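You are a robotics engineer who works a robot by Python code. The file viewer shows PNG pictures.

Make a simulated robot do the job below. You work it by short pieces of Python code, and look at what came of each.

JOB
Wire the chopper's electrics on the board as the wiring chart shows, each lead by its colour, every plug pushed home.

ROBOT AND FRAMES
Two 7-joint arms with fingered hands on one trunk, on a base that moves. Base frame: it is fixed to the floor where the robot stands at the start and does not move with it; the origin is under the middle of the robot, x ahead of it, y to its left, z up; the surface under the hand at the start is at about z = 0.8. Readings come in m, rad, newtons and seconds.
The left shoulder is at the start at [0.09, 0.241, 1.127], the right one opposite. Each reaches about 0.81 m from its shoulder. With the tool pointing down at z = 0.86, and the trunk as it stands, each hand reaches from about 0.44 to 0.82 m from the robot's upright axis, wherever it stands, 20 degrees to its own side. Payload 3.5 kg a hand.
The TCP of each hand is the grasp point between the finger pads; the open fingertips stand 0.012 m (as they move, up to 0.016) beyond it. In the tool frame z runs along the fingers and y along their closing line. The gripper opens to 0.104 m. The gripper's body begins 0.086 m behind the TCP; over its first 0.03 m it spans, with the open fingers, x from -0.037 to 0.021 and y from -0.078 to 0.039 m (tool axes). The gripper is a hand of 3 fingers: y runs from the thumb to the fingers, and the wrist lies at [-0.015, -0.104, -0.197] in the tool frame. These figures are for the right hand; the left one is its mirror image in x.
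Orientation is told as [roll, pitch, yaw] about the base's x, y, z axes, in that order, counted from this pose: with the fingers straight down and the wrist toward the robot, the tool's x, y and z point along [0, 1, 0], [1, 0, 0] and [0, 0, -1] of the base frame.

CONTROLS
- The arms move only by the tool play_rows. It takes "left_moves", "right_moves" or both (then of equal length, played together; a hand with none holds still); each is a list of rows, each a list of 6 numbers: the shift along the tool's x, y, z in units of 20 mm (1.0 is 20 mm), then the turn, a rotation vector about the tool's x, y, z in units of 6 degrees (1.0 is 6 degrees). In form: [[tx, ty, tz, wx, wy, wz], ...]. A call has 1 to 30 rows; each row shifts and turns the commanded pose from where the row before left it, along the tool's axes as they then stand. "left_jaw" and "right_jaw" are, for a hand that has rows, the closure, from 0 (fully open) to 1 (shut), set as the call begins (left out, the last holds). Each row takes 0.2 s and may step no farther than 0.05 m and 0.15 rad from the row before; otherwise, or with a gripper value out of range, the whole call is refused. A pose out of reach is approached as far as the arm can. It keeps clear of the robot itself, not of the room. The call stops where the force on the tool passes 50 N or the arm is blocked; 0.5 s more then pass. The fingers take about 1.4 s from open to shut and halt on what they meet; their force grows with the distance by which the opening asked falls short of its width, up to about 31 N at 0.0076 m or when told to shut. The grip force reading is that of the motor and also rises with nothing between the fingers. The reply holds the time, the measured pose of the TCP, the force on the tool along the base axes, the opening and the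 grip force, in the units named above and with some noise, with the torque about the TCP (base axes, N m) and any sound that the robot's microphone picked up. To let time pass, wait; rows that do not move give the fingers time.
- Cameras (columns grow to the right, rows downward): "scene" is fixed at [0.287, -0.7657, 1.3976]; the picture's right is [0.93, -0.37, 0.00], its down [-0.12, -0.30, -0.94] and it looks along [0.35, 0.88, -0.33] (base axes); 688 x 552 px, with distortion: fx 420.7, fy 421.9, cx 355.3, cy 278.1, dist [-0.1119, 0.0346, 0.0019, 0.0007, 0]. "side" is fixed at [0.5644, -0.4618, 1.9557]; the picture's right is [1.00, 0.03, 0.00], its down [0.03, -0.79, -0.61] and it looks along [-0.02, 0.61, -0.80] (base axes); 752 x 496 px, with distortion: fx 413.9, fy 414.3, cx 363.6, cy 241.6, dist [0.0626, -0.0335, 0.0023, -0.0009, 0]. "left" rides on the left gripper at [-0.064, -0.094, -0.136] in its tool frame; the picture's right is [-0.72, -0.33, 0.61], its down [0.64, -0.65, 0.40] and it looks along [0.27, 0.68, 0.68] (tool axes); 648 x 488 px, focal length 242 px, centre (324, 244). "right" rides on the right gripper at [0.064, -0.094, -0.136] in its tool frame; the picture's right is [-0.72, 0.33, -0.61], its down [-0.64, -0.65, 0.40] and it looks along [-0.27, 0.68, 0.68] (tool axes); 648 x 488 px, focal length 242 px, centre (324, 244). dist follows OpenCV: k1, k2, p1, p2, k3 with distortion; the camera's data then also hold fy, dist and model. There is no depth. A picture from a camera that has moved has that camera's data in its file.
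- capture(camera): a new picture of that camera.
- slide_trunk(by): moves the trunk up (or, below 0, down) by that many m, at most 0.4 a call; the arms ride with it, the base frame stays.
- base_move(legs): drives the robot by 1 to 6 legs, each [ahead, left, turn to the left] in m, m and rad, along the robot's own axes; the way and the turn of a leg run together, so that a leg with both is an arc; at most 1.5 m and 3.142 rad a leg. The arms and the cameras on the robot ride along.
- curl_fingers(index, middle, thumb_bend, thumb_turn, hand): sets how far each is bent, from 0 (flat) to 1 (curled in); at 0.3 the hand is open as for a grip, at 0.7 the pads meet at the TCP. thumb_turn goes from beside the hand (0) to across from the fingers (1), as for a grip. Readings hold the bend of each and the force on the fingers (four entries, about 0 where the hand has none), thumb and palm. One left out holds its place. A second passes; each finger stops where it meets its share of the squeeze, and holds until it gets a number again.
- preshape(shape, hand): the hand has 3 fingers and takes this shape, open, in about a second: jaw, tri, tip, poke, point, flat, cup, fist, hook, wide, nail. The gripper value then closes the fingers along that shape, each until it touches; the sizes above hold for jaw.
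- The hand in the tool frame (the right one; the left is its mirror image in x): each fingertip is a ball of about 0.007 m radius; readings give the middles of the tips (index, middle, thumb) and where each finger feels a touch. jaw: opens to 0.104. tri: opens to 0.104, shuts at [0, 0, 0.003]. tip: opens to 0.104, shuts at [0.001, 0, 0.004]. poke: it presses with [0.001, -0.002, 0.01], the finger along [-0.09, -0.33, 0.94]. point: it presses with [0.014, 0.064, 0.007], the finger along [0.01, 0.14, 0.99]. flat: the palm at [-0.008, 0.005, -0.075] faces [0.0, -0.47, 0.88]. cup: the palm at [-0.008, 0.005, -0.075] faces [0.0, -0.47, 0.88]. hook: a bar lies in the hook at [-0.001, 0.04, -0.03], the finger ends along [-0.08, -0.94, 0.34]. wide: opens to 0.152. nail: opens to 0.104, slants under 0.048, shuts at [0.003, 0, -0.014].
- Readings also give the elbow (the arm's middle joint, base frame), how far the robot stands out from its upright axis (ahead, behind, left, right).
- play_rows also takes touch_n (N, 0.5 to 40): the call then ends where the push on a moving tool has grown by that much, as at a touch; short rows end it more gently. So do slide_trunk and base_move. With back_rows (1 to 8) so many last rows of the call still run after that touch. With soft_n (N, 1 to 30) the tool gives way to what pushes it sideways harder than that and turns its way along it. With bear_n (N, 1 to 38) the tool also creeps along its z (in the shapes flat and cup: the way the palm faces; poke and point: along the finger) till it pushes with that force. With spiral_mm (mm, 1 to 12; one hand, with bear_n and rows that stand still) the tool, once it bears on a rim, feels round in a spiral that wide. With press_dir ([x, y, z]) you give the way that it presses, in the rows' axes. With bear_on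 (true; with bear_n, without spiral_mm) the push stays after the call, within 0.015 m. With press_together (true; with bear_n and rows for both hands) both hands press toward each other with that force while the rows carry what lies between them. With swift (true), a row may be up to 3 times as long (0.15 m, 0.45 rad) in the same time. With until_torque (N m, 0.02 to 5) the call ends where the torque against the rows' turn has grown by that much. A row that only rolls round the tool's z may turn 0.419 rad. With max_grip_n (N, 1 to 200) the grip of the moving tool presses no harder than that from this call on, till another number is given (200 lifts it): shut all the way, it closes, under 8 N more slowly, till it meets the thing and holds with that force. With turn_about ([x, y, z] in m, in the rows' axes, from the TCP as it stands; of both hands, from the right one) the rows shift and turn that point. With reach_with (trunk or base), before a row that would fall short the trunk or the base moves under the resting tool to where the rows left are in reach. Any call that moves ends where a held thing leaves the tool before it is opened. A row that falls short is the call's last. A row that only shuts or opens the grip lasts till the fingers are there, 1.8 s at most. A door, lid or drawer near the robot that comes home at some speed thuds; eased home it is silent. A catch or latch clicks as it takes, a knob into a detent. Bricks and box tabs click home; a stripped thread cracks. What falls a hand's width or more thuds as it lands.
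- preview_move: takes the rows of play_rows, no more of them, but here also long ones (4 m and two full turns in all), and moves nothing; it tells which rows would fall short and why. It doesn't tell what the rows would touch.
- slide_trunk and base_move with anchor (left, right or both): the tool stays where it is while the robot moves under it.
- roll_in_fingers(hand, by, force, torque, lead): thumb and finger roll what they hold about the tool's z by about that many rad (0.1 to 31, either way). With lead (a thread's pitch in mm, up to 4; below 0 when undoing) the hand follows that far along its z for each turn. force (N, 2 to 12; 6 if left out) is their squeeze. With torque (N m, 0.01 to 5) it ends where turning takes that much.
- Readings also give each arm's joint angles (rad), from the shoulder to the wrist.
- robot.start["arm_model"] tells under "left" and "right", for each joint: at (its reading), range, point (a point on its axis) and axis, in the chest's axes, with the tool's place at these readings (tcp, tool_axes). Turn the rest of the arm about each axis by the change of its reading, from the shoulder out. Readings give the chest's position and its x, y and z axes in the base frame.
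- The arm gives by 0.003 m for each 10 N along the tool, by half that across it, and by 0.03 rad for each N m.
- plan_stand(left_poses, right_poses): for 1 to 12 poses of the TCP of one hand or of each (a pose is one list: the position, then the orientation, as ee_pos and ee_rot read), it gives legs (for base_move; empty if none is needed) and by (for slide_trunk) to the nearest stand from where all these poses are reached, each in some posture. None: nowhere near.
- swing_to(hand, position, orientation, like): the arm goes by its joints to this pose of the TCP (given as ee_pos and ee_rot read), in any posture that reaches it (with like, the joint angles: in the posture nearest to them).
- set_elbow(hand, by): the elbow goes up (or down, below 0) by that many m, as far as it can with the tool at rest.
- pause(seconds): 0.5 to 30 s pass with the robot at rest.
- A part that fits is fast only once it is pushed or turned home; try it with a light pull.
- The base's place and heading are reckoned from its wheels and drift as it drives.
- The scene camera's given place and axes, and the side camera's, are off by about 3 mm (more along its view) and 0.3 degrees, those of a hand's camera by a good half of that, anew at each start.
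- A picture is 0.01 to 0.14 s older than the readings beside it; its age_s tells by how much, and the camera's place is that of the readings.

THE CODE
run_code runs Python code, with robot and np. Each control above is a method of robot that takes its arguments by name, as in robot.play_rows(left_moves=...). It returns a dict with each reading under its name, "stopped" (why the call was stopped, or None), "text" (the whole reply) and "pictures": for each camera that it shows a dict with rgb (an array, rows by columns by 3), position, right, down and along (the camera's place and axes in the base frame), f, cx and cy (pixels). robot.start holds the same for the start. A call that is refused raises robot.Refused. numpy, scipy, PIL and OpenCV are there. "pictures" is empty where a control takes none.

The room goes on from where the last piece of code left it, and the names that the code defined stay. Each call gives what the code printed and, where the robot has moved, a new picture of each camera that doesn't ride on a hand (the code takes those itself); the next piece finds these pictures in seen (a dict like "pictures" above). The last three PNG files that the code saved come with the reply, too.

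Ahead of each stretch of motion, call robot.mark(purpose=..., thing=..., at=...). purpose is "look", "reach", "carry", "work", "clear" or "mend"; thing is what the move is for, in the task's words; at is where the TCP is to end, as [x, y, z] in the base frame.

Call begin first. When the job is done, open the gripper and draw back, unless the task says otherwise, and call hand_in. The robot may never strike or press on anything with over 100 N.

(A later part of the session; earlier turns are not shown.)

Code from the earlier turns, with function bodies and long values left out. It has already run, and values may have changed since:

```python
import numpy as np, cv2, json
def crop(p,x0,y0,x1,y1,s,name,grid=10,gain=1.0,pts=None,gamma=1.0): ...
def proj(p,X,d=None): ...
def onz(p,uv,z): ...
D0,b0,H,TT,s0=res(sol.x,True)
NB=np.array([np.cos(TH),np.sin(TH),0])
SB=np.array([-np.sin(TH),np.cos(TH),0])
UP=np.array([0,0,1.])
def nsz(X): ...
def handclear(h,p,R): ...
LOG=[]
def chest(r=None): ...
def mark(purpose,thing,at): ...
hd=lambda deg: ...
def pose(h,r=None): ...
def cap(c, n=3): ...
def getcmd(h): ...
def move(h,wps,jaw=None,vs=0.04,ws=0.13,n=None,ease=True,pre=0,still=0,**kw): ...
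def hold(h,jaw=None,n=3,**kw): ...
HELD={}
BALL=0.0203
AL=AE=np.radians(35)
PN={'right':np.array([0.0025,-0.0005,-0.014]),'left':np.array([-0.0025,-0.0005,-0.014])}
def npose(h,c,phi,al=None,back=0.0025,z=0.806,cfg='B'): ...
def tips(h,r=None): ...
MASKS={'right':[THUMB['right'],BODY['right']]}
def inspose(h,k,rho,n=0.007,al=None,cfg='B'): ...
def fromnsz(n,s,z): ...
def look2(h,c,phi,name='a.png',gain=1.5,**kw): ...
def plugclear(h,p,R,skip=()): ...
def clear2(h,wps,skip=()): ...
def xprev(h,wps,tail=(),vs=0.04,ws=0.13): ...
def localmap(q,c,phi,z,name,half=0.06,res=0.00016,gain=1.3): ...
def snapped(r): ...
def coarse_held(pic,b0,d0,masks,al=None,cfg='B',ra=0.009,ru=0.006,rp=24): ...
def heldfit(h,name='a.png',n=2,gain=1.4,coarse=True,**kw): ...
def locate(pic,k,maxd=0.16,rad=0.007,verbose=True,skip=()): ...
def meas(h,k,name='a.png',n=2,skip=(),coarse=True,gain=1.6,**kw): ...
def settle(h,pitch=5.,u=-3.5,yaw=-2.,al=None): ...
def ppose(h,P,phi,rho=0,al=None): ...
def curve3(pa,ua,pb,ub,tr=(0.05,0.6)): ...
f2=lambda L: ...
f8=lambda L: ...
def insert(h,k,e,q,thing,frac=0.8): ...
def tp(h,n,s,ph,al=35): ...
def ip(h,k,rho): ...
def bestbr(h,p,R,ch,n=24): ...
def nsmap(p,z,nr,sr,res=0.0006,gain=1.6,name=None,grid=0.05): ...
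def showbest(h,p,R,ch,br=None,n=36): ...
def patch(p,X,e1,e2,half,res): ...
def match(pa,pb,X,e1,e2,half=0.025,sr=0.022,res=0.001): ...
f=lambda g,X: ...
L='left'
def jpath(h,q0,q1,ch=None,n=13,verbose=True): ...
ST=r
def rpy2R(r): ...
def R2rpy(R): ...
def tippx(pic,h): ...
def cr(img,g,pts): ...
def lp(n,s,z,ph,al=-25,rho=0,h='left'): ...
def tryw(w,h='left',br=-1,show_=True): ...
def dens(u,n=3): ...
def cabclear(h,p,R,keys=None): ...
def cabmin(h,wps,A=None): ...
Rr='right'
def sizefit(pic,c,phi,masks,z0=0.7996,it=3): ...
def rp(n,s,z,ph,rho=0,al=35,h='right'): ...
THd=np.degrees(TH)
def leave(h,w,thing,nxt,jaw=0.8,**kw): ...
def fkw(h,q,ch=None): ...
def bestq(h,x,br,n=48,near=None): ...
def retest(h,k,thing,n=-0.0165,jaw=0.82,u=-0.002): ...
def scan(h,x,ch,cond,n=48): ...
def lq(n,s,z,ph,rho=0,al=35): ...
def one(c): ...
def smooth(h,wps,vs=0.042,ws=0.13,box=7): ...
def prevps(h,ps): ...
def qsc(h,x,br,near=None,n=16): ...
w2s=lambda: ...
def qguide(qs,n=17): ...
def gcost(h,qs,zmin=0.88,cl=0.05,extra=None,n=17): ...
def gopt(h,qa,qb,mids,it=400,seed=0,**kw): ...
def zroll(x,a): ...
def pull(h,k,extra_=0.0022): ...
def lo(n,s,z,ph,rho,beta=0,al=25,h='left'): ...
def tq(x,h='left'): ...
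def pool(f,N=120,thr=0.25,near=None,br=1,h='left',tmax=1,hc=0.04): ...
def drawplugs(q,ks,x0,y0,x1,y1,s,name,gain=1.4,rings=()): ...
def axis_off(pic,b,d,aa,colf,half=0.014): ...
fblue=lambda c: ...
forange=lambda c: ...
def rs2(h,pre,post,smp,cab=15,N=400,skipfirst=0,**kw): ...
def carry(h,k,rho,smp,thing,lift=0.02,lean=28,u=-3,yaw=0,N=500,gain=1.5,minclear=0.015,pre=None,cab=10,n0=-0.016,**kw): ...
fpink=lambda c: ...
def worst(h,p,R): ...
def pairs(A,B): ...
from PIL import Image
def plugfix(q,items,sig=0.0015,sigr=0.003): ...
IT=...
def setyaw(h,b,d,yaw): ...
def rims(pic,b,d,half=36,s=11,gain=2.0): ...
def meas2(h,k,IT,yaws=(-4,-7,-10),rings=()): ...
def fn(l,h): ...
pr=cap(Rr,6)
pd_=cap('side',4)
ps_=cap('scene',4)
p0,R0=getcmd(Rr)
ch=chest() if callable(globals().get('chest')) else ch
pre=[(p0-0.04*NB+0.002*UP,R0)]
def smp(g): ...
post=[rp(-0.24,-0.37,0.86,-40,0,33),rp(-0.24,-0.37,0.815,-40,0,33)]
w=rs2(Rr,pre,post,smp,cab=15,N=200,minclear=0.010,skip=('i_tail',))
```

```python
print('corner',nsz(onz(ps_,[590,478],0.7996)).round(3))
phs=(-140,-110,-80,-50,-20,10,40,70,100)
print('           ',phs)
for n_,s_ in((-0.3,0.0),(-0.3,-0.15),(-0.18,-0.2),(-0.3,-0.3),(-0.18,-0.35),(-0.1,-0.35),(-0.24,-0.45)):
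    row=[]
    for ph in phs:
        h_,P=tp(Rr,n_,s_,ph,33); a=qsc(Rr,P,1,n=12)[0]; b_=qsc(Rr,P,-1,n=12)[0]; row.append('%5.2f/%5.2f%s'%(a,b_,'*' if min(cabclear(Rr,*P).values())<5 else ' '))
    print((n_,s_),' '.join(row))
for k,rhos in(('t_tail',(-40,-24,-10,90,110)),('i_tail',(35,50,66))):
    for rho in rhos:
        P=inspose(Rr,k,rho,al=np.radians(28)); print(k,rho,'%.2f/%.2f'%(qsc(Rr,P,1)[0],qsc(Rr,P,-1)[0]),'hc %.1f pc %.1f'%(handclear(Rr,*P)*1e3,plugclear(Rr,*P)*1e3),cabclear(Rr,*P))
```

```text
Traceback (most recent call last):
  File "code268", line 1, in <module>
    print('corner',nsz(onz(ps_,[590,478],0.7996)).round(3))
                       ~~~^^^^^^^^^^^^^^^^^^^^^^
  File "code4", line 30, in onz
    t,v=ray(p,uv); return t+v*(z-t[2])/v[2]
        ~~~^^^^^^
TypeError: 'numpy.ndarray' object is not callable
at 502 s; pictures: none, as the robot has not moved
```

```python
import types,dis
def ray(p,uv):
    K=np.array([[p['f'],0,p['cx']],[0,p.get('fy',p['f']),p['cy']],[0,0,1.]]); D=np.array(p.get('dist',[0,0,0,0,0]),float)
    x_,y_=cv2.undistortPointsIter(np.array([[uv]],float),K,D,None,None,(cv2.TERM_CRITERIA_COUNT|cv2.TERM_CRITERIA_EPS,40,1e-9))[0,0] if hasattr(cv2,'undistortPointsIter') else cv2.undistortPoints(np.array([[uv]],float),K,D)[0,0]
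    v=x_*np.array(p['right'])+y_*np.array(p['down'])+np.array(p['along']); return np.array(p['position'],float),v/np.linalg.norm(v)
for p_ in(ps_,pd_,pr):
    X_=onz(p_,[400.,380.],0.8); print(proj(p_,X_))
def names_of(co):
    s=set(i.argval for i in dis.get_instructions(co) if i.opname=='LOAD_GLOBAL')
    for c_ in co.co_consts:
        if isinstance(c_,types.CodeType): s|=names_of(c_)
    return s
used={}
for n_,f_ in list(globals().items()):
    if isinstance(f_,types.FunctionType) and f_.__globals__ is globals():
        for g_ in names_of(f_.__code__): used.setdefault(g_,[]).append(n_)
print({g_:(type(globals()[g_]).__name__,v_[:3]) for g_,v_ in used.items() if g_ in globals() and not callable(globals()[g_]) and not isinstance(globals()[g_],types.ModuleType) and not g_.isupper()})
print('corner',nsz(onz(ps_,[590,478],0.7996)).round(3))
phs=(-140,-110,-80,-50,-20,10,40,70,100)
print('           ',phs)
for n_,s_ in((-0.3,0.0),(-0.3,-0.15),(-0.18,-0.2),(-0.3,-0.3),(-0.18,-0.35),(-0.1,-0.35),(-0.24,-0.45)):
    row_=[]
    for ph in phs:
        h_,P_=tp(Rr,n_,s_,ph,33); a_=qsc(Rr,P_,1,n=12)[0]; b_=qsc(Rr,P_,-1,n=12)[0]; row_.append('%5.2f/%5.2f%s'%(a_,b_,'*' if min(cabclear(Rr,*P_).values())<5 else ' '))
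    print((n_,s_),' '.join(row_))
for k,rhos in(('t_tail',(-40,-24,-10,90,110)),('i_tail',(35,50,66))):
    for rho in rhos:
        P_=inspose(Rr,k,rho,al=np.radians(28)); print(k,rho,'%.2f/%.2f'%(qsc(Rr,P_,1)[0],qsc(Rr,P_,-1)[0]),'hc %.1f pc %.1f'%(handclear(Rr,*P_)*1e3,plugclear(Rr,*P_)*1e3),cabclear(Rr,*P_))
```

```text
[[400.19197992 382.81441921]]
[[400.07301299 380.07560099]]
[[400.0004455  379.77172848]]
{'robot': ('Robot', ['avgcap', 'f', 'cap']), 'upper': ('list', ['holeX']), 'tn': ('list', ['res', 'unpack', 'res2']), 'names': ('list', ['res', 'res2', 'bundle']), 'cams': ('list', ['res', 'unpack', 'res2']), 'Htrue': ('dict', ['bundle']), 'Gs': ('list', ['bundle', 'fixcam', 'apply_drift']), 'order': ('list', ['holes_in', 'locate']), 't': ('str', ['toolpx']), 'ch': ('tuple', ['tryw', 'bestq', 'qsc']), 'THd': ('float64', ['sizefit', 'lo']), 'g': ('Generator', ['w2s']), 'pc_': ('dict', ['pairs']), 'ps_': ('dict', ['pairs'])}
corner [[ 0.171 -0.41   0.8  ]]
            (-140, -110, -80, -50, -20, 10, 40, 70, 100)
(-0.3, 0.0)  0.46/ 0.46*  0.39/ 0.39*  0.24/ 0.24   0.29/ 0.29   0.25/ 0.25  -0.21/-0.21  -1.00/-1.00  -1.00/-1.00   0.15/ 0.15 
(-0.3, -0.15)  0.29/ 0.29   0.31/ 0.31*  0.28/ 0.28   0.13/ 0.13  -0.11/-0.11  -1.00/-1.00  -1.00/-1.00   0.17/ 0.17   0.41/ 0.41 
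(-0.18, -0.2) -0.01/-0.01   0.07/ 0.07   0.21/ 0.21*  0.22/ 0.22   0.25/ 0.25   0.16/ 0.33  -1.00/ 0.34   0.55/ 0.55   0.36/ 0.76 
(-0.3, -0.3)  0.26/ 0.21   0.10/ 0.08   0.00/ 0.00   0.02/ 0.02   0.20/ 0.20  -1.00/ 0.16   0.32/ 0.32   0.60/ 0.60   0.77/ 0.61 
(-0.18, -0.35) -1.00/-1.00   0.31/ 0.15   0.17/ 0.17   0.15/ 0.09   0.22/ 0.25  -1.00/ 0.54   0.42/ 0.69   0.76/ 0.76   0.66/ 0.77 
(-0.1, -0.35) -1.00/-1.00  -1.00/-1.00  -0.00/-0.00   0.34/ 0.34   0.31/ 0.32   0.13/ 0.76   0.38/ 0.76   0.43/ 0.76   0.29/ 0.29 
(-0.24, -0.45) -1.00/-1.00   0.42/ 0.25   0.37/ 0.37   0.39/ 0.24   0.26/ 0.51   0.09/ 0.67   0.77/ 0.78   0.86/ 0.84   0.16/ 0.16 
t_tail -40 0.13/0.13 hc -8.1 pc 12.0 {'pink': 129, 'purple': 264, 'blue': 19, 'orange': 23}
t_tail -24 0.14/0.14 hc 1.8 pc 4.2 {'pink': 173, 'purple': 311, 'blue': 13, 'orange': 65}
t_tail -10 0.25/0.20 hc 4.2 pc -2.2 {'pink': 217, 'purple': 355, 'blue': 5, 'orange': 91}
t_tail 90 0.72/0.54 hc 8.7 pc 1.7 {'pink': 278, 'purple': 407, 'blue': 5, 'orange': 149}
t_tail 110 0.86/0.65 hc 8.7 pc -0.3 {'pink': 267, 'purple': 398, 'blue': 3, 'orange': 140}
i_tail 35 0.27/0.13 hc 7.4 pc 9.0 {'pink': 47, 'purple': 191, 'blue': 104, 'orange': 23}
i_tail 50 0.45/0.10 hc 7.9 pc 15.8 {'pink': 55, 'purple': 183, 'blue': 92, 'orange': 30}
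i_tail 66 0.61/0.14 hc 8.7 pc 21.6 {'pink': 63, 'purple': 176, 'blue': 82, 'orange': 35}
at 502 s; pictures: none, as the robot has not moved
```

```python
_ray0=ray
def ray(p,uv):
    uv=np.array(uv,float); u_=uv.copy()
    for _ in range(5):
        t_,v_=_ray0(p,u_); u_=u_+uv-proj(p,t_+v_*1.0)[0]
    return _ray0(p,u_)
for p_ in(ps_,pd_,pr): print(proj(p_,onz(p_,[400.,380.],0.8)))
print('corners',nsz(onz(ps_,[590,478],0.7996)).round(3),nsz(onz(ps_,[472,551],0.7996)).round(3))
for al in(5,15,25,35,45,55):
    h_,P_=tp(Rr,-0.30,-0.01,-120,al); h_,Q_=tp(L,-0.30,-0.01,-120,al)
    print('lean',al,'R %.2f'%qsc(Rr,P_,1)[0],cabclear(Rr,*P_)['blue'],'hc %.1f'%(handclear(Rr,*P_)*1e3),'| L %.2f/%.2f'%(qsc(L,Q_,1)[0],qsc(L,Q_,-1)[0]),cabclear(L,*Q_))
for hh,rhos in((Rr,(-30,-24,-18,80,90,100)),(L,(20,35,50,66,80))):
    for al in(20,30,42):
        for rho in rhos:
            P_=inspose(hh,'t_tail',rho,al=np.radians(al)); print(hh,al,rho,'%.2f/%.2f'%(qsc(hh,P_,1)[0],qsc(hh,P_,-1)[0]),'hc %.1f pc %.1f'%(handclear(hh,*P_)*1e3,plugclear(hh,*P_)*1e3),cabclear(hh,*P_,keys=('blue','orange')))
```

```text
[[399.89423223 379.84118456]]
[[399.98910398 380.00314669]]
[[400.06721661 379.98421257]]
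corners [[ 0.175 -0.402  0.8  ]] [[-0.121 -0.4    0.8  ]]
lean 5 R 0.54 33 hc 1.5 | L 0.21/0.21 {'pink': 219, 'purple': 247, 'blue': 75, 'orange': 208}
lean 15 R 0.59 9 hc 1.4 | L 0.27/0.35 {'pink': 190, 'purple': 224, 'blue': 68, 'orange': 193}
lean 25 R 0.52 -21 hc 1.2 | L 0.14/0.48 {'pink': 164, 'purple': 198, 'blue': 64, 'orange': 170}
lean 35 R 0.37 -44 hc 0.7 | L 0.11/0.57 {'pink': 143, 'purple': 170, 'blue': 62, 'orange': 150}
lean 45 R 0.33 -19 hc -0.0 | L 0.13/0.55 {'pink': 130, 'purple': 140, 'blue': 63, 'orange': 132}
lean 55 R 0.25 -15 hc -2.4 | L 0.15/0.33 {'pink': 125, 'purple': 111, 'blue': 66, 'orange': 116}
right 20 -30 0.17/0.17 hc -17.2 pc 7.1 {'blue': 19, 'orange': 51}
right 20 -24 0.16/0.16 hc -17.2 pc 4.2 {'blue': 16, 'orange': 64}
right 20 -18 0.14/0.14 hc -17.2 pc 1.3 {'blue': 13, 'orange': 78}
right 20 80 0.55/0.55 hc 8.4 pc -4.2 {'blue': 2, 'orange': 145}
right 20 90 0.66/0.66 hc 8.4 pc 1.3 {'blue': 7, 'orange': 149}
right 20 100 0.75/0.75 hc 8.4 pc 5.1 {'blue': 9, 'orange': 145}
right 30 -30 0.15/0.15 hc 6.5 pc 7.1 {'blue': 15, 'orange': 48}
right 30 -24 0.14/0.14 hc 6.5 pc 4.2 {'blue': 12, 'orange': 64}
right 30 -18 0.13/0.13 hc 6.5 pc 1.3 {'blue': 9, 'orange': 79}
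right 30 80 0.66/0.49 hc 8.8 pc -3.4 {'blue': 0, 'orange': 145}
right 30 90 0.74/0.55 hc 8.8 pc 2.0 {'blue': 4, 'orange': 149}
right 30 100 0.81/0.62 hc 8.8 pc 5.0 {'blue': 7, 'orange': 145}
right 42 -30 0.17/0.17 hc 8.1 pc 7.1 {'blue': 11, 'orange': 44}
right 42 -24 0.21/0.21 hc 8.1 pc 4.1 {'blue': 7, 'orange': 60}
right 42 -18 0.15/0.15 hc 8.1 pc 1.3 {'blue': 4, 'orange': 75}
right 42 80 0.80/0.23 hc 9.2 pc 0.5 {'blue': -2, 'orange': 144}
right 42 90 0.82/0.35 hc 9.2 pc 5.4 {'blue': 0, 'orange': 148}
right 42 100 0.84/0.39 hc 9.2 pc 7.3 {'blue': 0, 'orange': 145}
left 20 20 -1.00/-1.00 hc 7.0 pc 1.3 {'blue': 14, 'orange': 95}
left 20 35 -1.00/-1.00 hc 7.0 pc 9.4 {'blue': 20, 'orange': 84}
left 20 50 -1.00/-1.00 hc 7.5 pc 16.0 {'blue': 26, 'orange': 73}
left 20 66 0.01/0.01 hc 8.4 pc 18.9 {'blue': 26, 'orange': 60}
left 20 80 0.21/0.13 hc -14.3 pc 14.1 {'blue': 21, 'orange': 54}
left 30 20 -1.00/-1.00 hc 7.5 pc 0.7 {'blue': 13, 'orange': 95}
left 30 35 -1.00/-1.00 hc 7.5 pc 8.8 {'blue': 19, 'orange': 86}
left 30 50 -1.00/-1.00 hc 8.0 pc 15.8 {'blue': 25, 'orange': 78}
left 30 66 0.05/-1.00 hc 8.8 pc 21.6 {'blue': 30, 'orange': 68}
left 30 80 0.22/0.03 hc 7.5 pc 24.5 {'blue': 27, 'orange': 65}
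left 42 20 -1.00/-1.00 hc 8.1 pc -0.1 {'blue': 12, 'orange': 97}
left 42 35 -1.00/-1.00 hc 8.1 pc 8.0 {'blue': 18, 'orange': 90}
left 42 50 -1.00/-1.00 hc 8.6 pc 15.5 {'blue': 24, 'orange': 87}
left 42 66 0.02/0.02 hc 9.2 pc 21.3 {'blue': 30, 'orange': 80}
left 42 80 0.17/0.17 hc 9.2 pc 26.1 {'blue': 34, 'orange': 78}
at 502 s; pictures: none, as the robot has not moved
```

```python
for n_,s_ in((-0.335,0.08),(-0.335,0.12),(-0.32,0.07)):
    for ph in(-100,-80,-60,-40):
        h_,P_=tp(Rr,n_,s_,ph,32); print((n_,s_),ph,'%.2f'%qsc(Rr,P_,1)[0],cabclear(Rr,*P_))
p0,R0=getcmd(Rr); pre=[(p0-0.04*NB+0.002*UP,R0)]
def smp(g):
    return [rp(g.uniform(-.2,-.14),g.uniform(.16,.22),g.uniform(1.02,1.08),g.uniform(-25,5),g.uniform(55,70),30),
            rp(g.uniform(-.33,-.27),g.uniform(.06,.14),g.uniform(.92,1.0),g.uniform(-75,-40),g.uniform(15,50),32)]
post=[rp(-0.33,0.075,0.85,-80,0,32),rp(-0.33,0.075,0.812,-80,0,32)]
w=rs2(Rr,pre,post,smp,cab=15,N=200,minclear=0.010,skip=('i_tail',))
if w: print(clear2(Rr,w)); print(xprev(Rr,w),cabmin(Rr,w))
```

```text
(-0.335, 0.08) -100 0.43 {'pink': 44, 'purple': 114, 'blue': 65, 'orange': 45}
(-0.335, 0.08) -80 0.31 {'pink': 47, 'purple': 110, 'blue': 89, 'orange': 80}
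(-0.335, 0.08) -60 0.17 {'pink': 80, 'purple': 129, 'blue': 120, 'orange': 121}
(-0.335, 0.08) -40 0.10 {'pink': 126, 'purple': 162, 'blue': 152, 'orange': 136}
(-0.335, 0.12) -100 0.32 {'pink': 15, 'purple': 92, 'blue': 91, 'orange': 41}
(-0.335, 0.12) -80 0.23 {'pink': 28, 'purple': 99, 'blue': 119, 'orange': 85}
(-0.335, 0.12) -60 0.10 {'pink': 68, 'purple': 123, 'blue': 152, 'orange': 111}
(-0.335, 0.12) -40 0.01 {'pink': 105, 'purple': 144, 'blue': 183, 'orange': 133}
(-0.32, 0.07) -100 0.45 {'pink': 48, 'purple': 117, 'blue': 48, 'orange': 35}
(-0.32, 0.07) -80 0.30 {'pink': 40, 'purple': 108, 'blue': 72, 'orange': 66}
(-0.32, 0.07) -60 0.17 {'pink': 71, 'purple': 122, 'blue': 103, 'orange': 112}
(-0.32, 0.07) -40 0.13 {'pink': 118, 'purple': 155, 'blue': 135, 'orange': 125}
60 keep off the loops
try 1 rows 19 [([-0.162, 0.225, 1.016], [-13.0, 57.0]), ([-0.282, 0.131, 0.92], [-38.0, 23.0])]
[(-3, 20), (11, 20), (41, 24), (77, 48), (112, 79), (142, 99), (168, 99), (185, 99), (173, 99), (156, 99), (138, 99), (122, 99), (110, 99), (100, 99), (90, 99), (80, 99), (67, 99), (49, 99), (22, 99), (6, 99)]
(True, 'every row is in reach', 19) 32
at 502 s; pictures: scene, side
```

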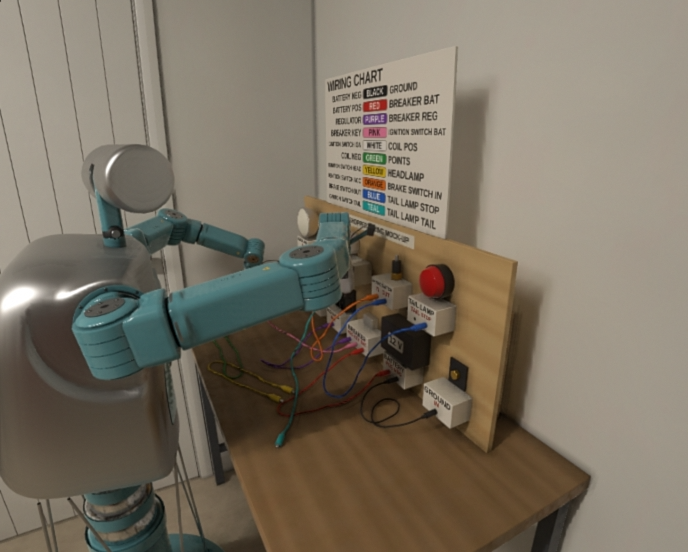

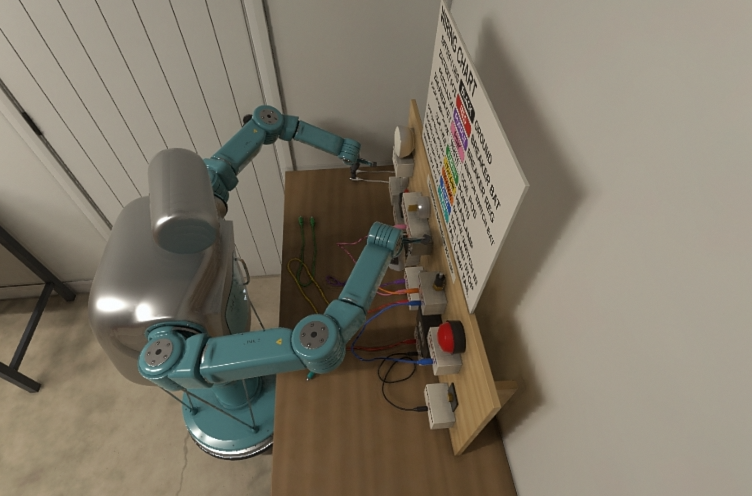

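```python
post=[rp(-0.33,0.075,0.86,-88,0,32),rp(-0.33,0.075,0.822,-88,0,32)]
w=[pre[0],rp(-0.13,0.222,1.025,-8,60,30),rp(-0.285,0.125,0.93,-48,23,32)]+post
print(xprev(Rr,w),cabmin(Rr,w),min(c[0] for c in clear2(Rr,w)[2:]))
mark('mend','teal lead',post[-1][0]); r=move(Rr,w[:2],max_grip_n=13); pic=cap(Rr,4)
q,o=locate(pic,'i_tail'); u_=proj(q,H['i_tail'])[0]; print(u_)
drawplugs(q,['i_acc','i_bat'],int(u_[0])-50,int(u_[1])-35,int(u_[0])+50,int(u_[1])+85,8,'a.png',rings=['i_tail'])
crop(pic,int(u_[0])-25,int(u_[1])-25,int(u_[0])+25,int(u_[1])+25,16,'b.png',gain=1.5)
```

```text
(True, 'every row is in reach', 20) 32 16
t 503.2 right pos [0.5443, 0.2127, 1.0181] F(n,s,z) [0.9 0.4 0.3] w 0.0051 gf 5.6 touch [[3.3, 5.9, -13.2], None, [-1.7, -5.6, -16.0]] []
holes {'i_head': [-0.4, -0.6], 'i_ign': [-0.2, -0.5], 'i_tail': [0.0, 0.1]} true-cmd [-2.8  0.2 -0.9]
[142.99084962 252.24636183]
at 504 s; pictures: scene, side, a.png, b.png
```

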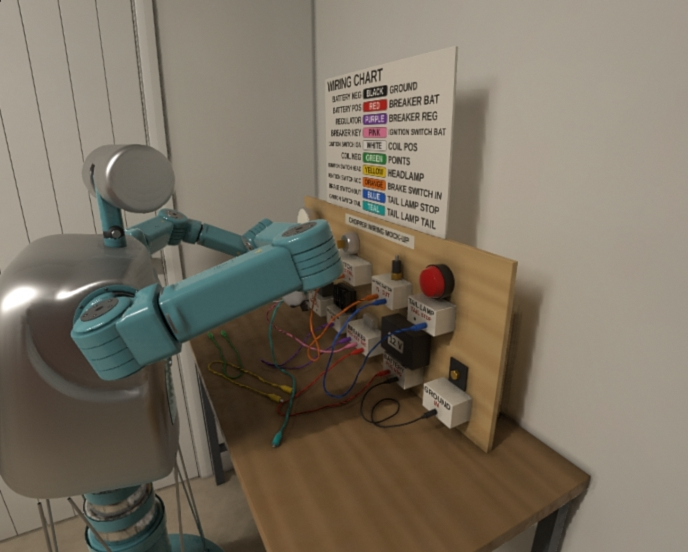

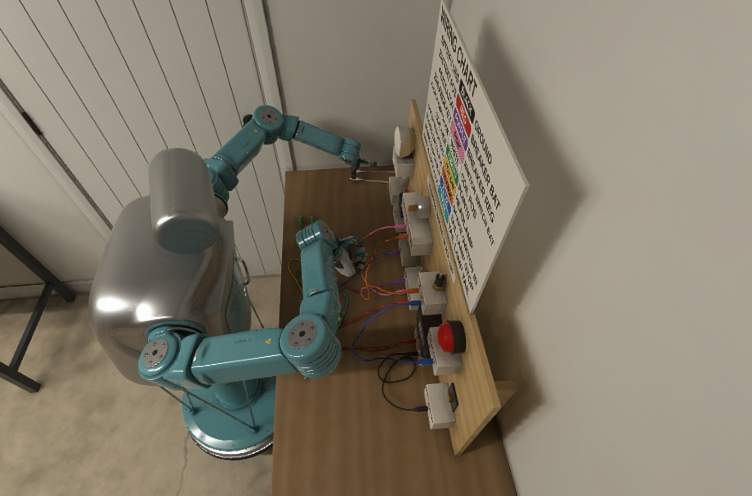

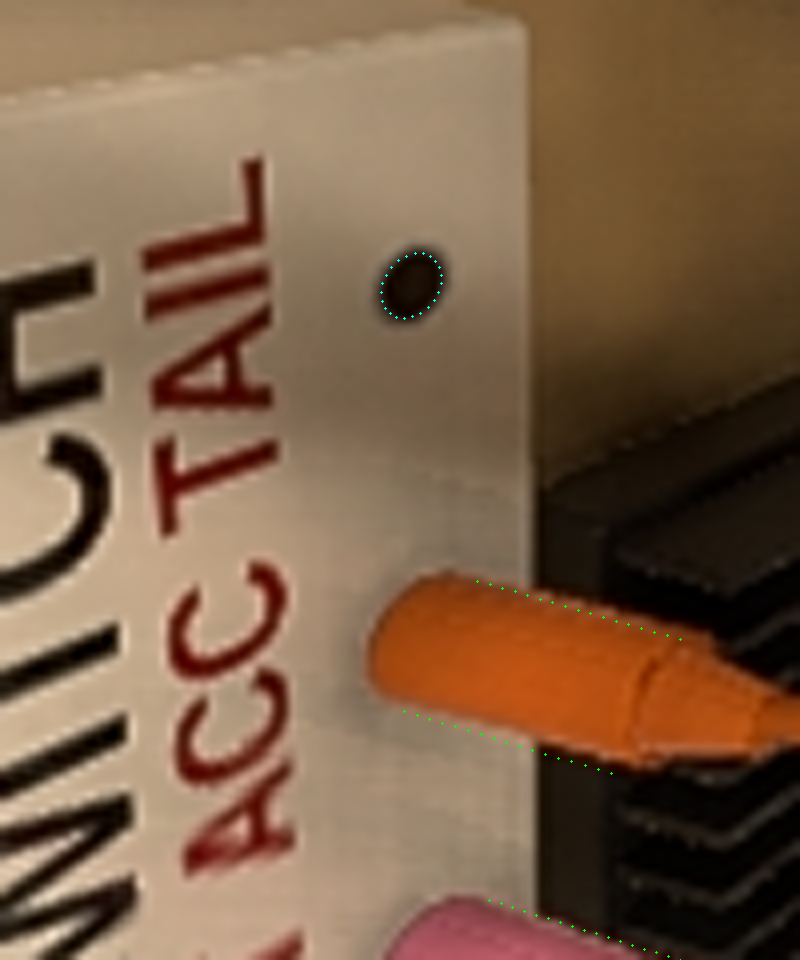

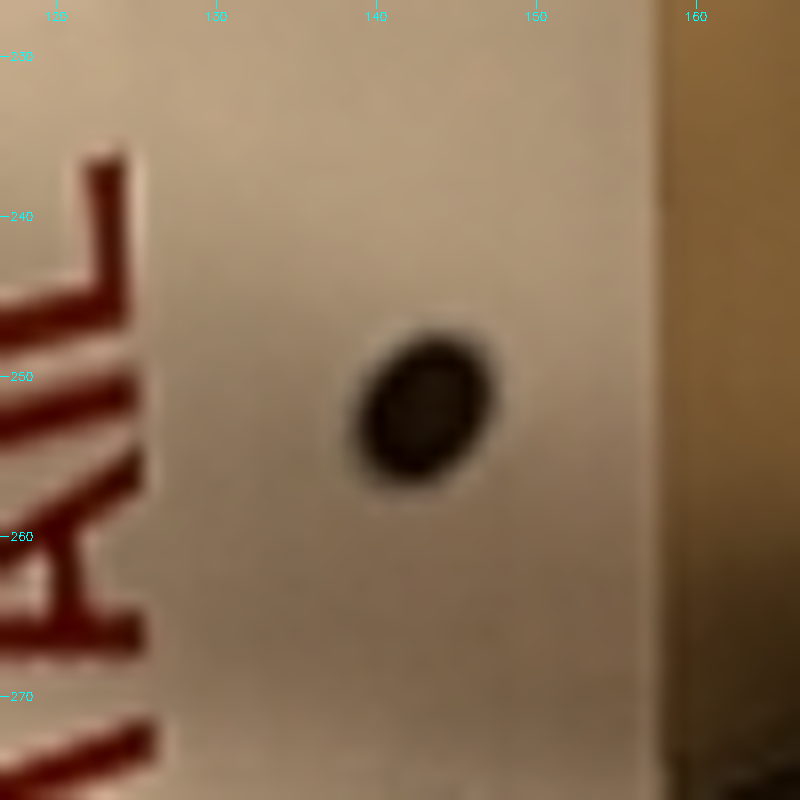

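```python
print(xprev(Rr,w[2:])); r=move(Rr,w[2:],max_grip_n=13); print(ST['right_joint angles'],ST['right_fingertips'])
pic=cap(Rr,3); Image.fromarray(np.clip(pic['rgb']*1.5,0,255).astype(np.uint8)).resize((1296,976),Image.LANCZOS).save('a.png')
nsmap(cap('scene',3),0.80,(-0.42,0.02),(-0.2,0.4),res=0.0007,name='b.png')
```

```text
(True, 'every row is in reach', 17)
t 507.3 right pos [0.3591, 0.0286, 0.8103] F(n,s,z) [-0.2 -0.1  0.3] w 0.0047 gf 6.6 touch [[3.1, 4.8, -13.3], None, [-0.9, -7.1, -15.1]] []
[1.58, 0.04, -1.915, 1.58, -1.11, 1.744, 1.703] [[0.0038, 0.0088, -0.012], [-0.0088, -0.0029, -0.0576], [0.0012, -0.0121, -0.0163]]
at 508 s; pictures: scene, side, a.png, b.png
```

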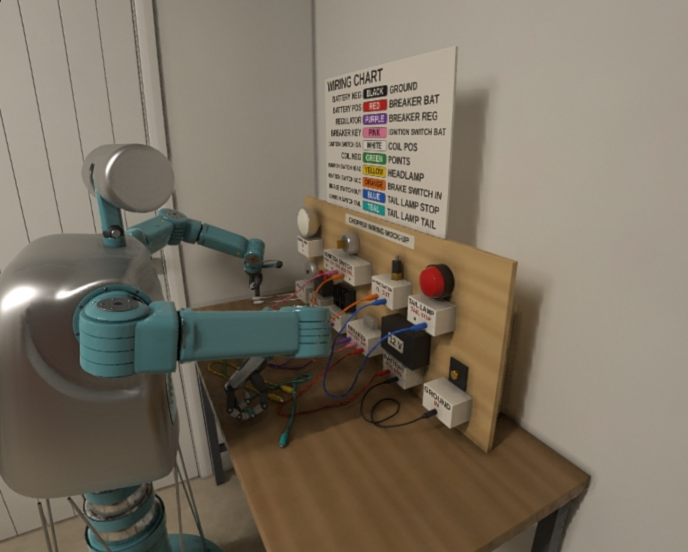

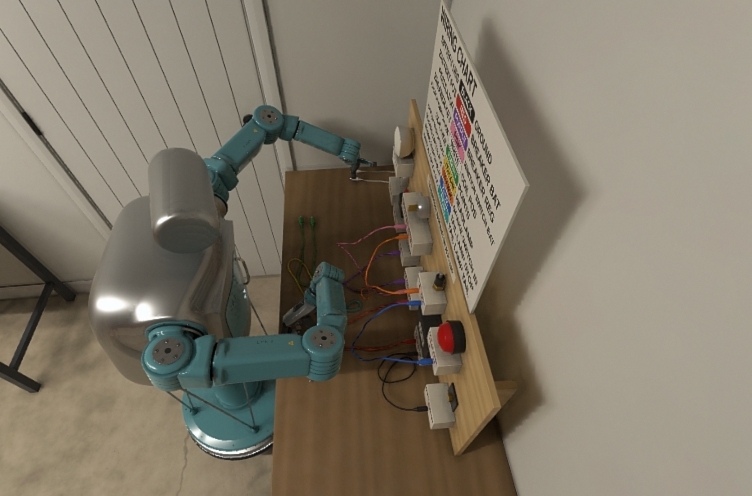

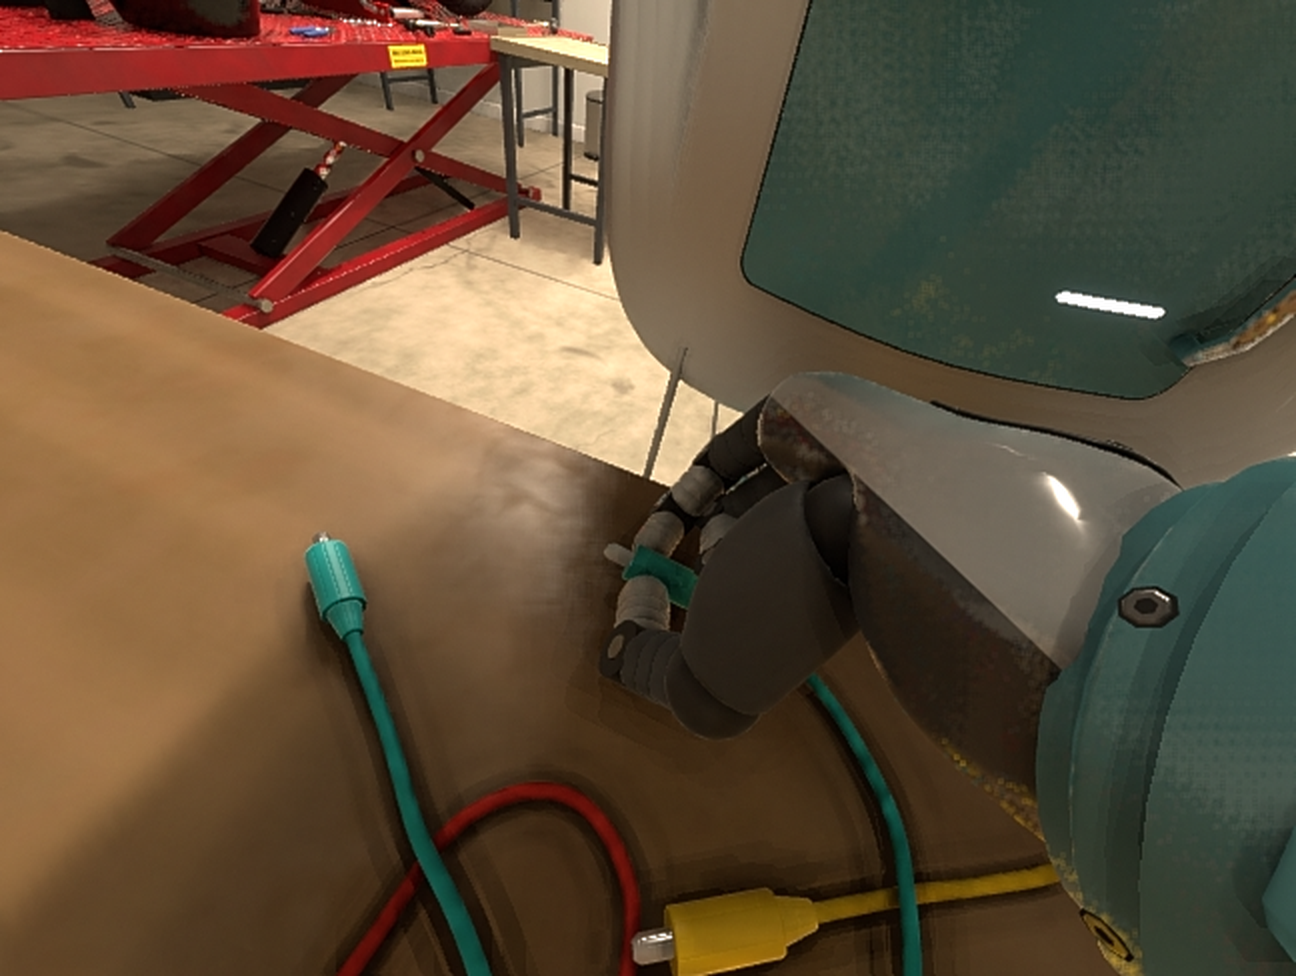

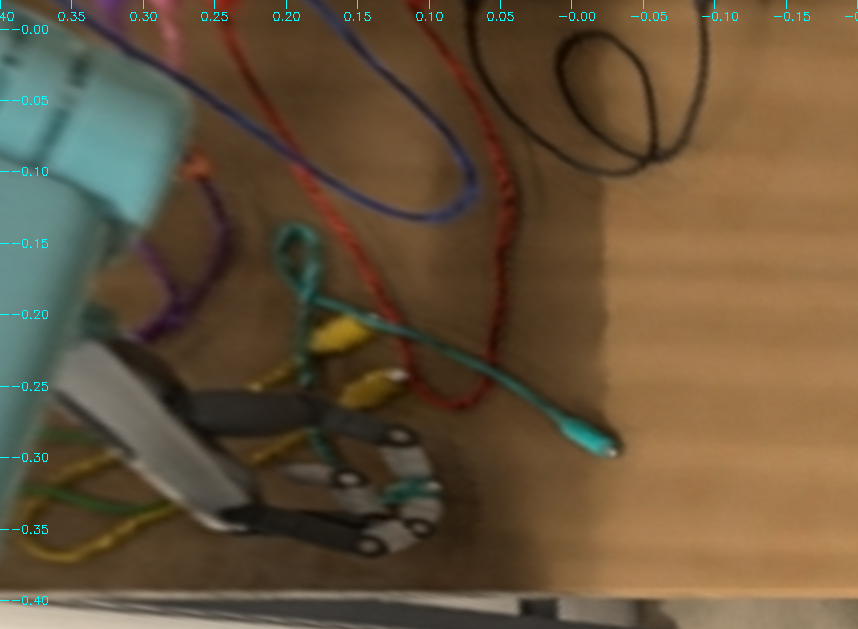

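```python
g_=rp(-0.33,0.075,0.8075,-88,0,32); r=move(Rr,[g_],n=2,max_grip_n=10); r=hold(Rr,0.80,2)
c=fromnsz(-0.33,0.081,0)[:2]; c,phi,q=look2(Rr,c,-88+THd); print(nsz(np.r_[c[:2],0.8]),phi-THd)
localmap(q,c,phi,0.806,'b.png')
```

```text
t 508.5 right pos [0.3591, 0.0287, 0.7953] F(n,s,z) [-0.2 -1.2  3.7] w 0.0057 gf 7.0 touch [[1.7, 7.2, -11.5], None, [0.6, -6.7, -15.4]] []
t 510.2 right pos [0.36, 0.028, 0.7946] F(n,s,z) [ 0.4 -0.3 -0.3] w 0.0191 gf 0.0 touch [[4.7, 7.9, -12.1], None, [0.3, -7.0, -15.9]] []
plug [0.3573 0.0344 0.8062] phi -91.6 pitch -0.1 n 33 mad 0.73
[[-0.33160445  0.07648574  0.8       ]] -98.25186182372084
at 510 s; pictures: scene, side, a.png, b.png
```

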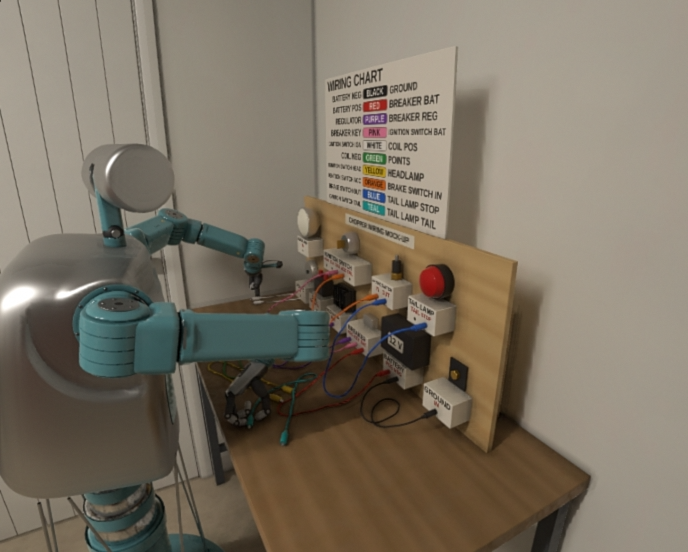

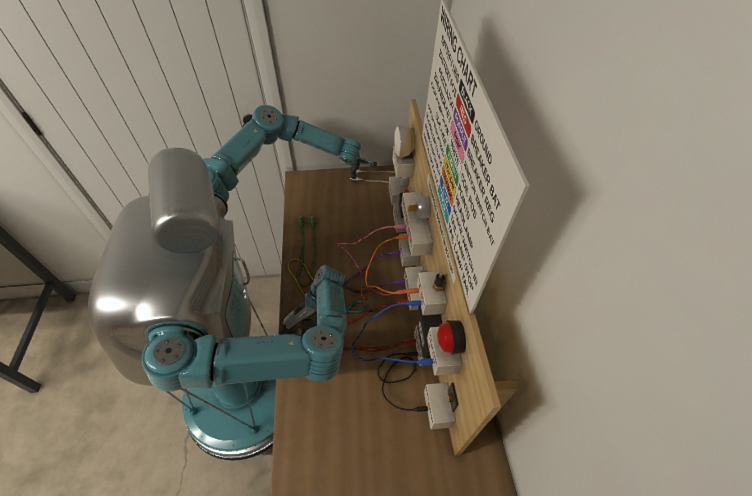

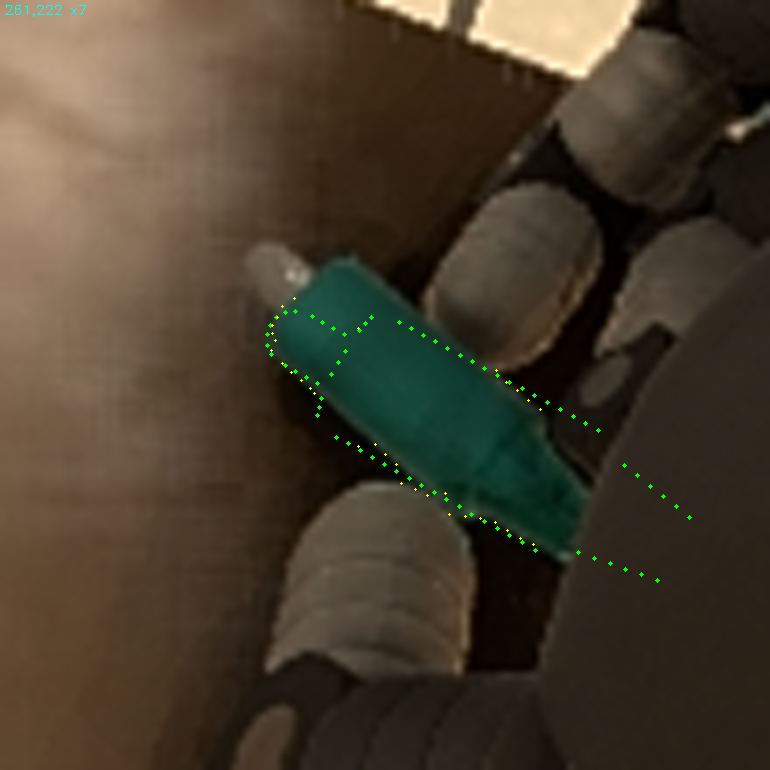

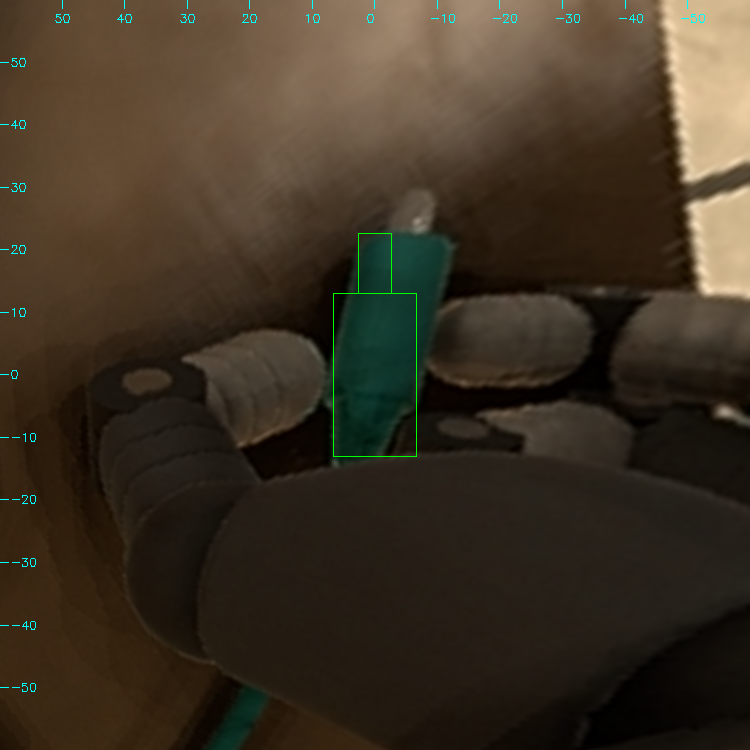

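```python
d_=hd(phi); lf=np.array([-d_[1],d_[0],0]); c1=np.r_[c[:2],0]+0.0075*d_-0.0028*lf
c,phi,q=look2(Rr,c1[:2],phi-12); print(nsz(np.r_[c[:2],0.8]),phi-THd); localmap(q,c,phi,0.806,'b.png')
P_=npose(Rr,c,phi,np.radians(33),0.0035,0.8057); print(qsc(Rr,P_,1)[0],cabclear(Rr,*P_),(nsz(P_[0])-nsz(getcmd(Rr)[0]))*1e3)
```

```text
plug [0.3556 0.0271 0.8062] phi -104.7 pitch -0.1 n 55 mad 0.08
[[-0.33411861  0.06943193  0.8       ]] -111.39057065899607
0.4479580459521606 {'pink': 66, 'purple': 128, 'blue': 54, 'orange': 43} [[-5.00915695 -1.961295   -1.70551403]]
at 510 s; pictures: a.png, b.png
```

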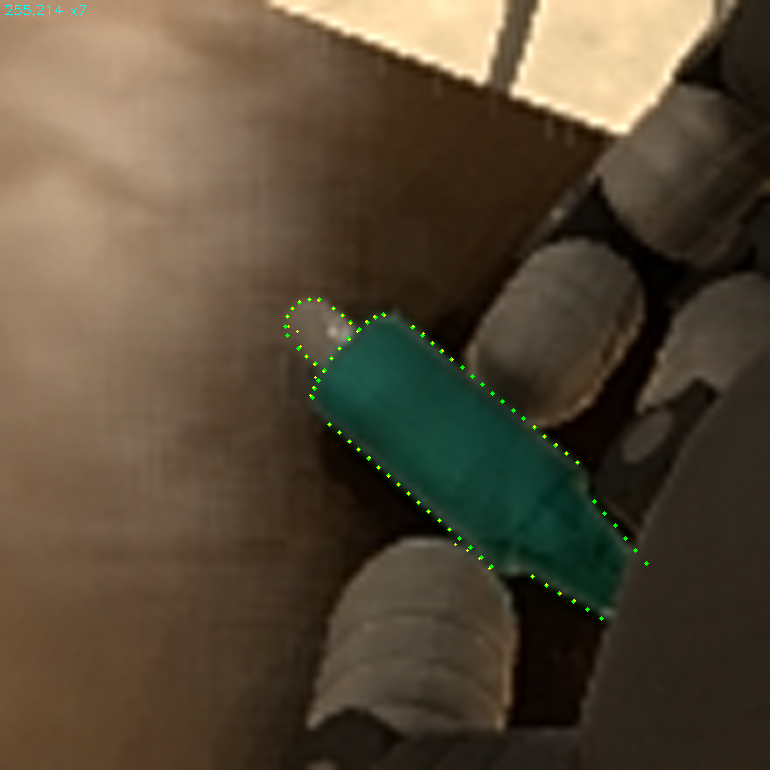

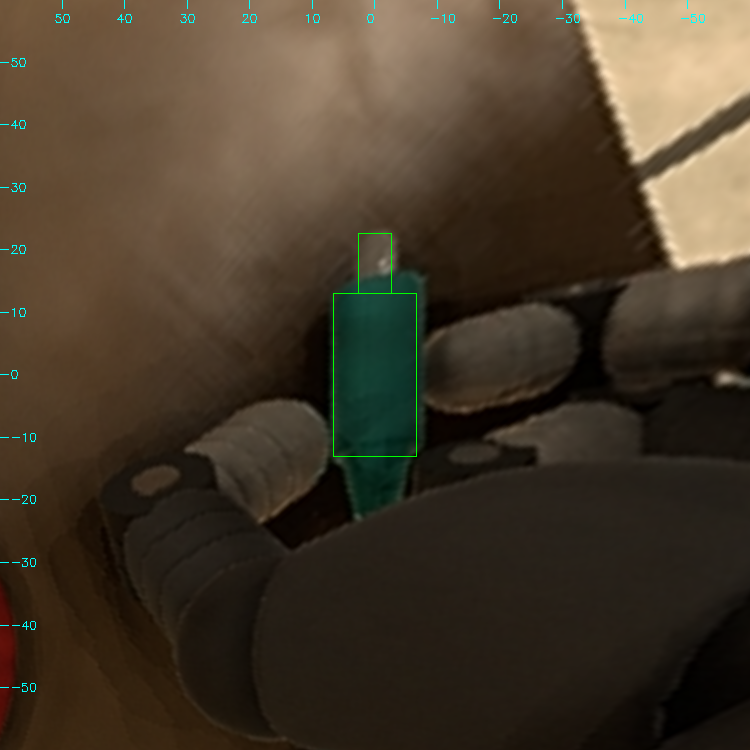

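```python
al=np.radians(32); g2=npose(Rr,c,phi+13,al,0.0035,0.8057); print((nsz(g2[0]+g2[1]@PN[Rr])-nsz(getcmd(Rr)[0]+getcmd(Rr)[1]@PN[Rr]))*1e3)
mark('mend','teal lead',g2[0]); r=move(Rr,[g2],n=2,ease=False); r=hold(Rr,1.0,4,max_grip_n=10); print(ST['right_finger forces'],tips(Rr)*1e3)
a_=al-np.radians(3); d=np.array([np.cos(a_),0,np.sin(a_)]); HELD[Rr]=(np.array([0.0036,-0.0022,-0.0147])+(BALL+0.0035-0.002)*d,d)
b,d=heldfit(Rr,gain=1.8)
```

```text
[[-3.60789211 -2.10553645 -1.8       ]]
t 511.4 right pos [0.3562, 0.0272, 0.7943] F(n,s,z) [ 1.9 -0.6  6.8] w 0.0227 gf 0.1 touch [[-3.3, 20.8, -8.5], None, [-1.9, -21.4, -7.9]] []
t 512.7 right pos [0.3561, 0.0277, 0.7932] F(n,s,z) [-0.5  0.4  3. ] w 0.0105 gf 9.8 touch [[3.2, 7.8, -10.9], None, [1.7, -7.8, -15.2]] []
[8.9, 0.0, 0.0, 0.1, 6.1, 0.0] [[  4.5   9.5 -15.3]
 [ -7.3  -3.9 -51.1]
 [  2.9 -12.4 -15.3]]
ball [25.7  1.6 -0.8] yaw 5.9 (prior -1.7) pitch 3.7 lever 26.3 u -0.5 dy 0.4 n 58 mad 0.21
at 513 s; pictures: scene, side, a.png
```

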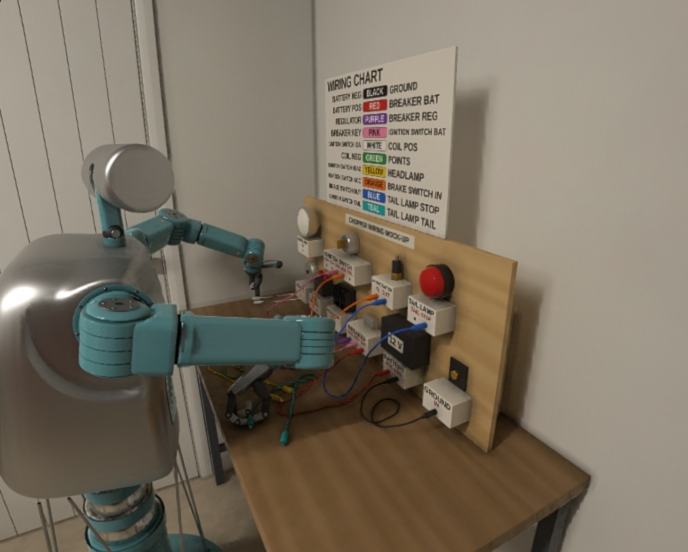

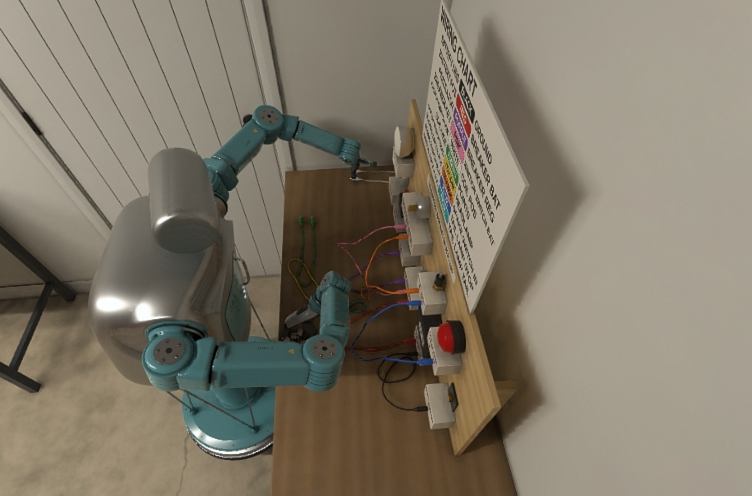

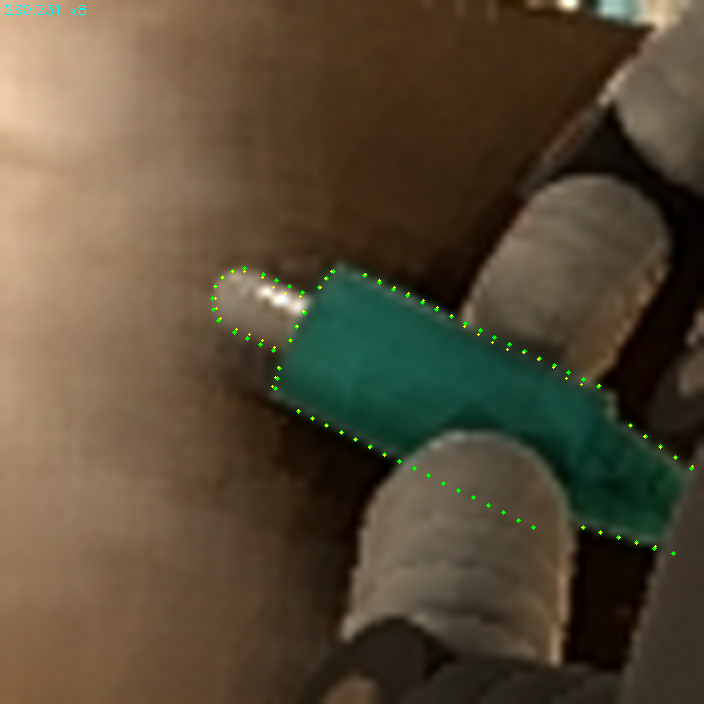

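```python
def smp(g):
    return [rp(g.uniform(-.31,-.25),g.uniform(.09,.15),g.uniform(.9,.97),g.uniform(-65,-35),g.uniform(15,40),32),
            rp(g.uniform(-.19,-.14),g.uniform(.19,.23),g.uniform(1.01,1.05),g.uniform(-20,0),g.uniform(45,60),31)]
m_=carry(Rr,'i_tail',58,smp,'teal lead',lean=29,cab=15,n0=-0.018,u=-1.5)
if m_: e,q,o=m_; q,b,d=meas2(Rr,'i_tail',IT,yaws=(2,-2,-6),rings=['i_acc'])
```

```text
at home: hc 11.6 pc 21.5 {'pink': 61, 'purple': 182, 'blue': 86, 'orange': 34} start {'pink': 46, 'purple': 133, 'blue': 68, 'orange': 57} post {'pink': 64, 'purple': 184, 'blue': 96, 'orange': 43}
60 keep off the loops
try 1 rows 19 [([-0.276, 0.091, 0.888], [-51.0, 24.0]), ([-0.137, 0.235, 1.021], [-1.0, 55.0])]
clear 36 23 cables 33
t 517.0 right pos [0.6288, 0.2278, 1.0265] F(n,s,z) [0.3 0.3 0.4] w 0.0062 gf 4.5 touch [[3.9, 4.7, -12.1], None, [2.1, -5.8, -12.9]] []
[1.922, 0.176, -1.56, 1.482, -1.74, 1.25, 0.164]
holes {'i_head': [-0.4, -0.4], 'i_ign': [-0.3, -0.3], 'i_tail': [0.1, 0.0]} true-cmd [-2.1  0.6 -0.9]
ball [26.1 -0.6 -0.3] yaw 1.7 (prior -1.6) pitch 3.4 lever 26.6 u -2.6 dy 1.1 n 57 mad 0.24 
ball-hole [-18.1  -1.4  -0.9] axis s,z deg [-3.5  0.2]
b_in [ 0.15 -0.16 -0.23 -0.24] nrm s,z [-0.9   0.43] dist 0.170
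i_acc [0.66 0.57 0.69] nrm s,z [-0.82 -0.57] dist 0.188
i_bat [-0.05 -0.09 -0.27 -0.31] nrm s,z [-0.73 -0.68] dist 0.208
k_bat [1.18 1.08 1.17 1.34] nrm s,z [-1.    0.02] dist 0.327
k_key [2.35 2.37 2.53 2.63] nrm s,z [-1.   -0.09] dist 0.328
k_reg [1.94 2.03 2.22] nrm s,z [-0.98 -0.2 ] dist 0.333
cam shift s,z mm [ 0.26 -0.01] rot deg 0.15 res [ 1.1  0.   1.1 -0.1 -1.4 -1.   0.2 -0.   0.8]
true-cmd [-3.   0.8 -2.4]
ball [26.  -0.5 -0.2] yaw 1.7 (prior -1.7) pitch 9.4 lever 26.6 u -2.7 dy 1.1 n 57 mad 0.27 
2 [26.  -0.4 -0. ] [-18.9  -1.1  -2.8] [-3.3 -0.4]
-2 [26.7 -2.2 -2.7] [-19.6  -2.4   0.2] [-6.2  6.2]
-6 [27.5 -4.1 -5.4] [-20.2  -3.7   3.3] [-9.  12.8]
at 517 s; pictures: scene, side, a.png, b.png
```

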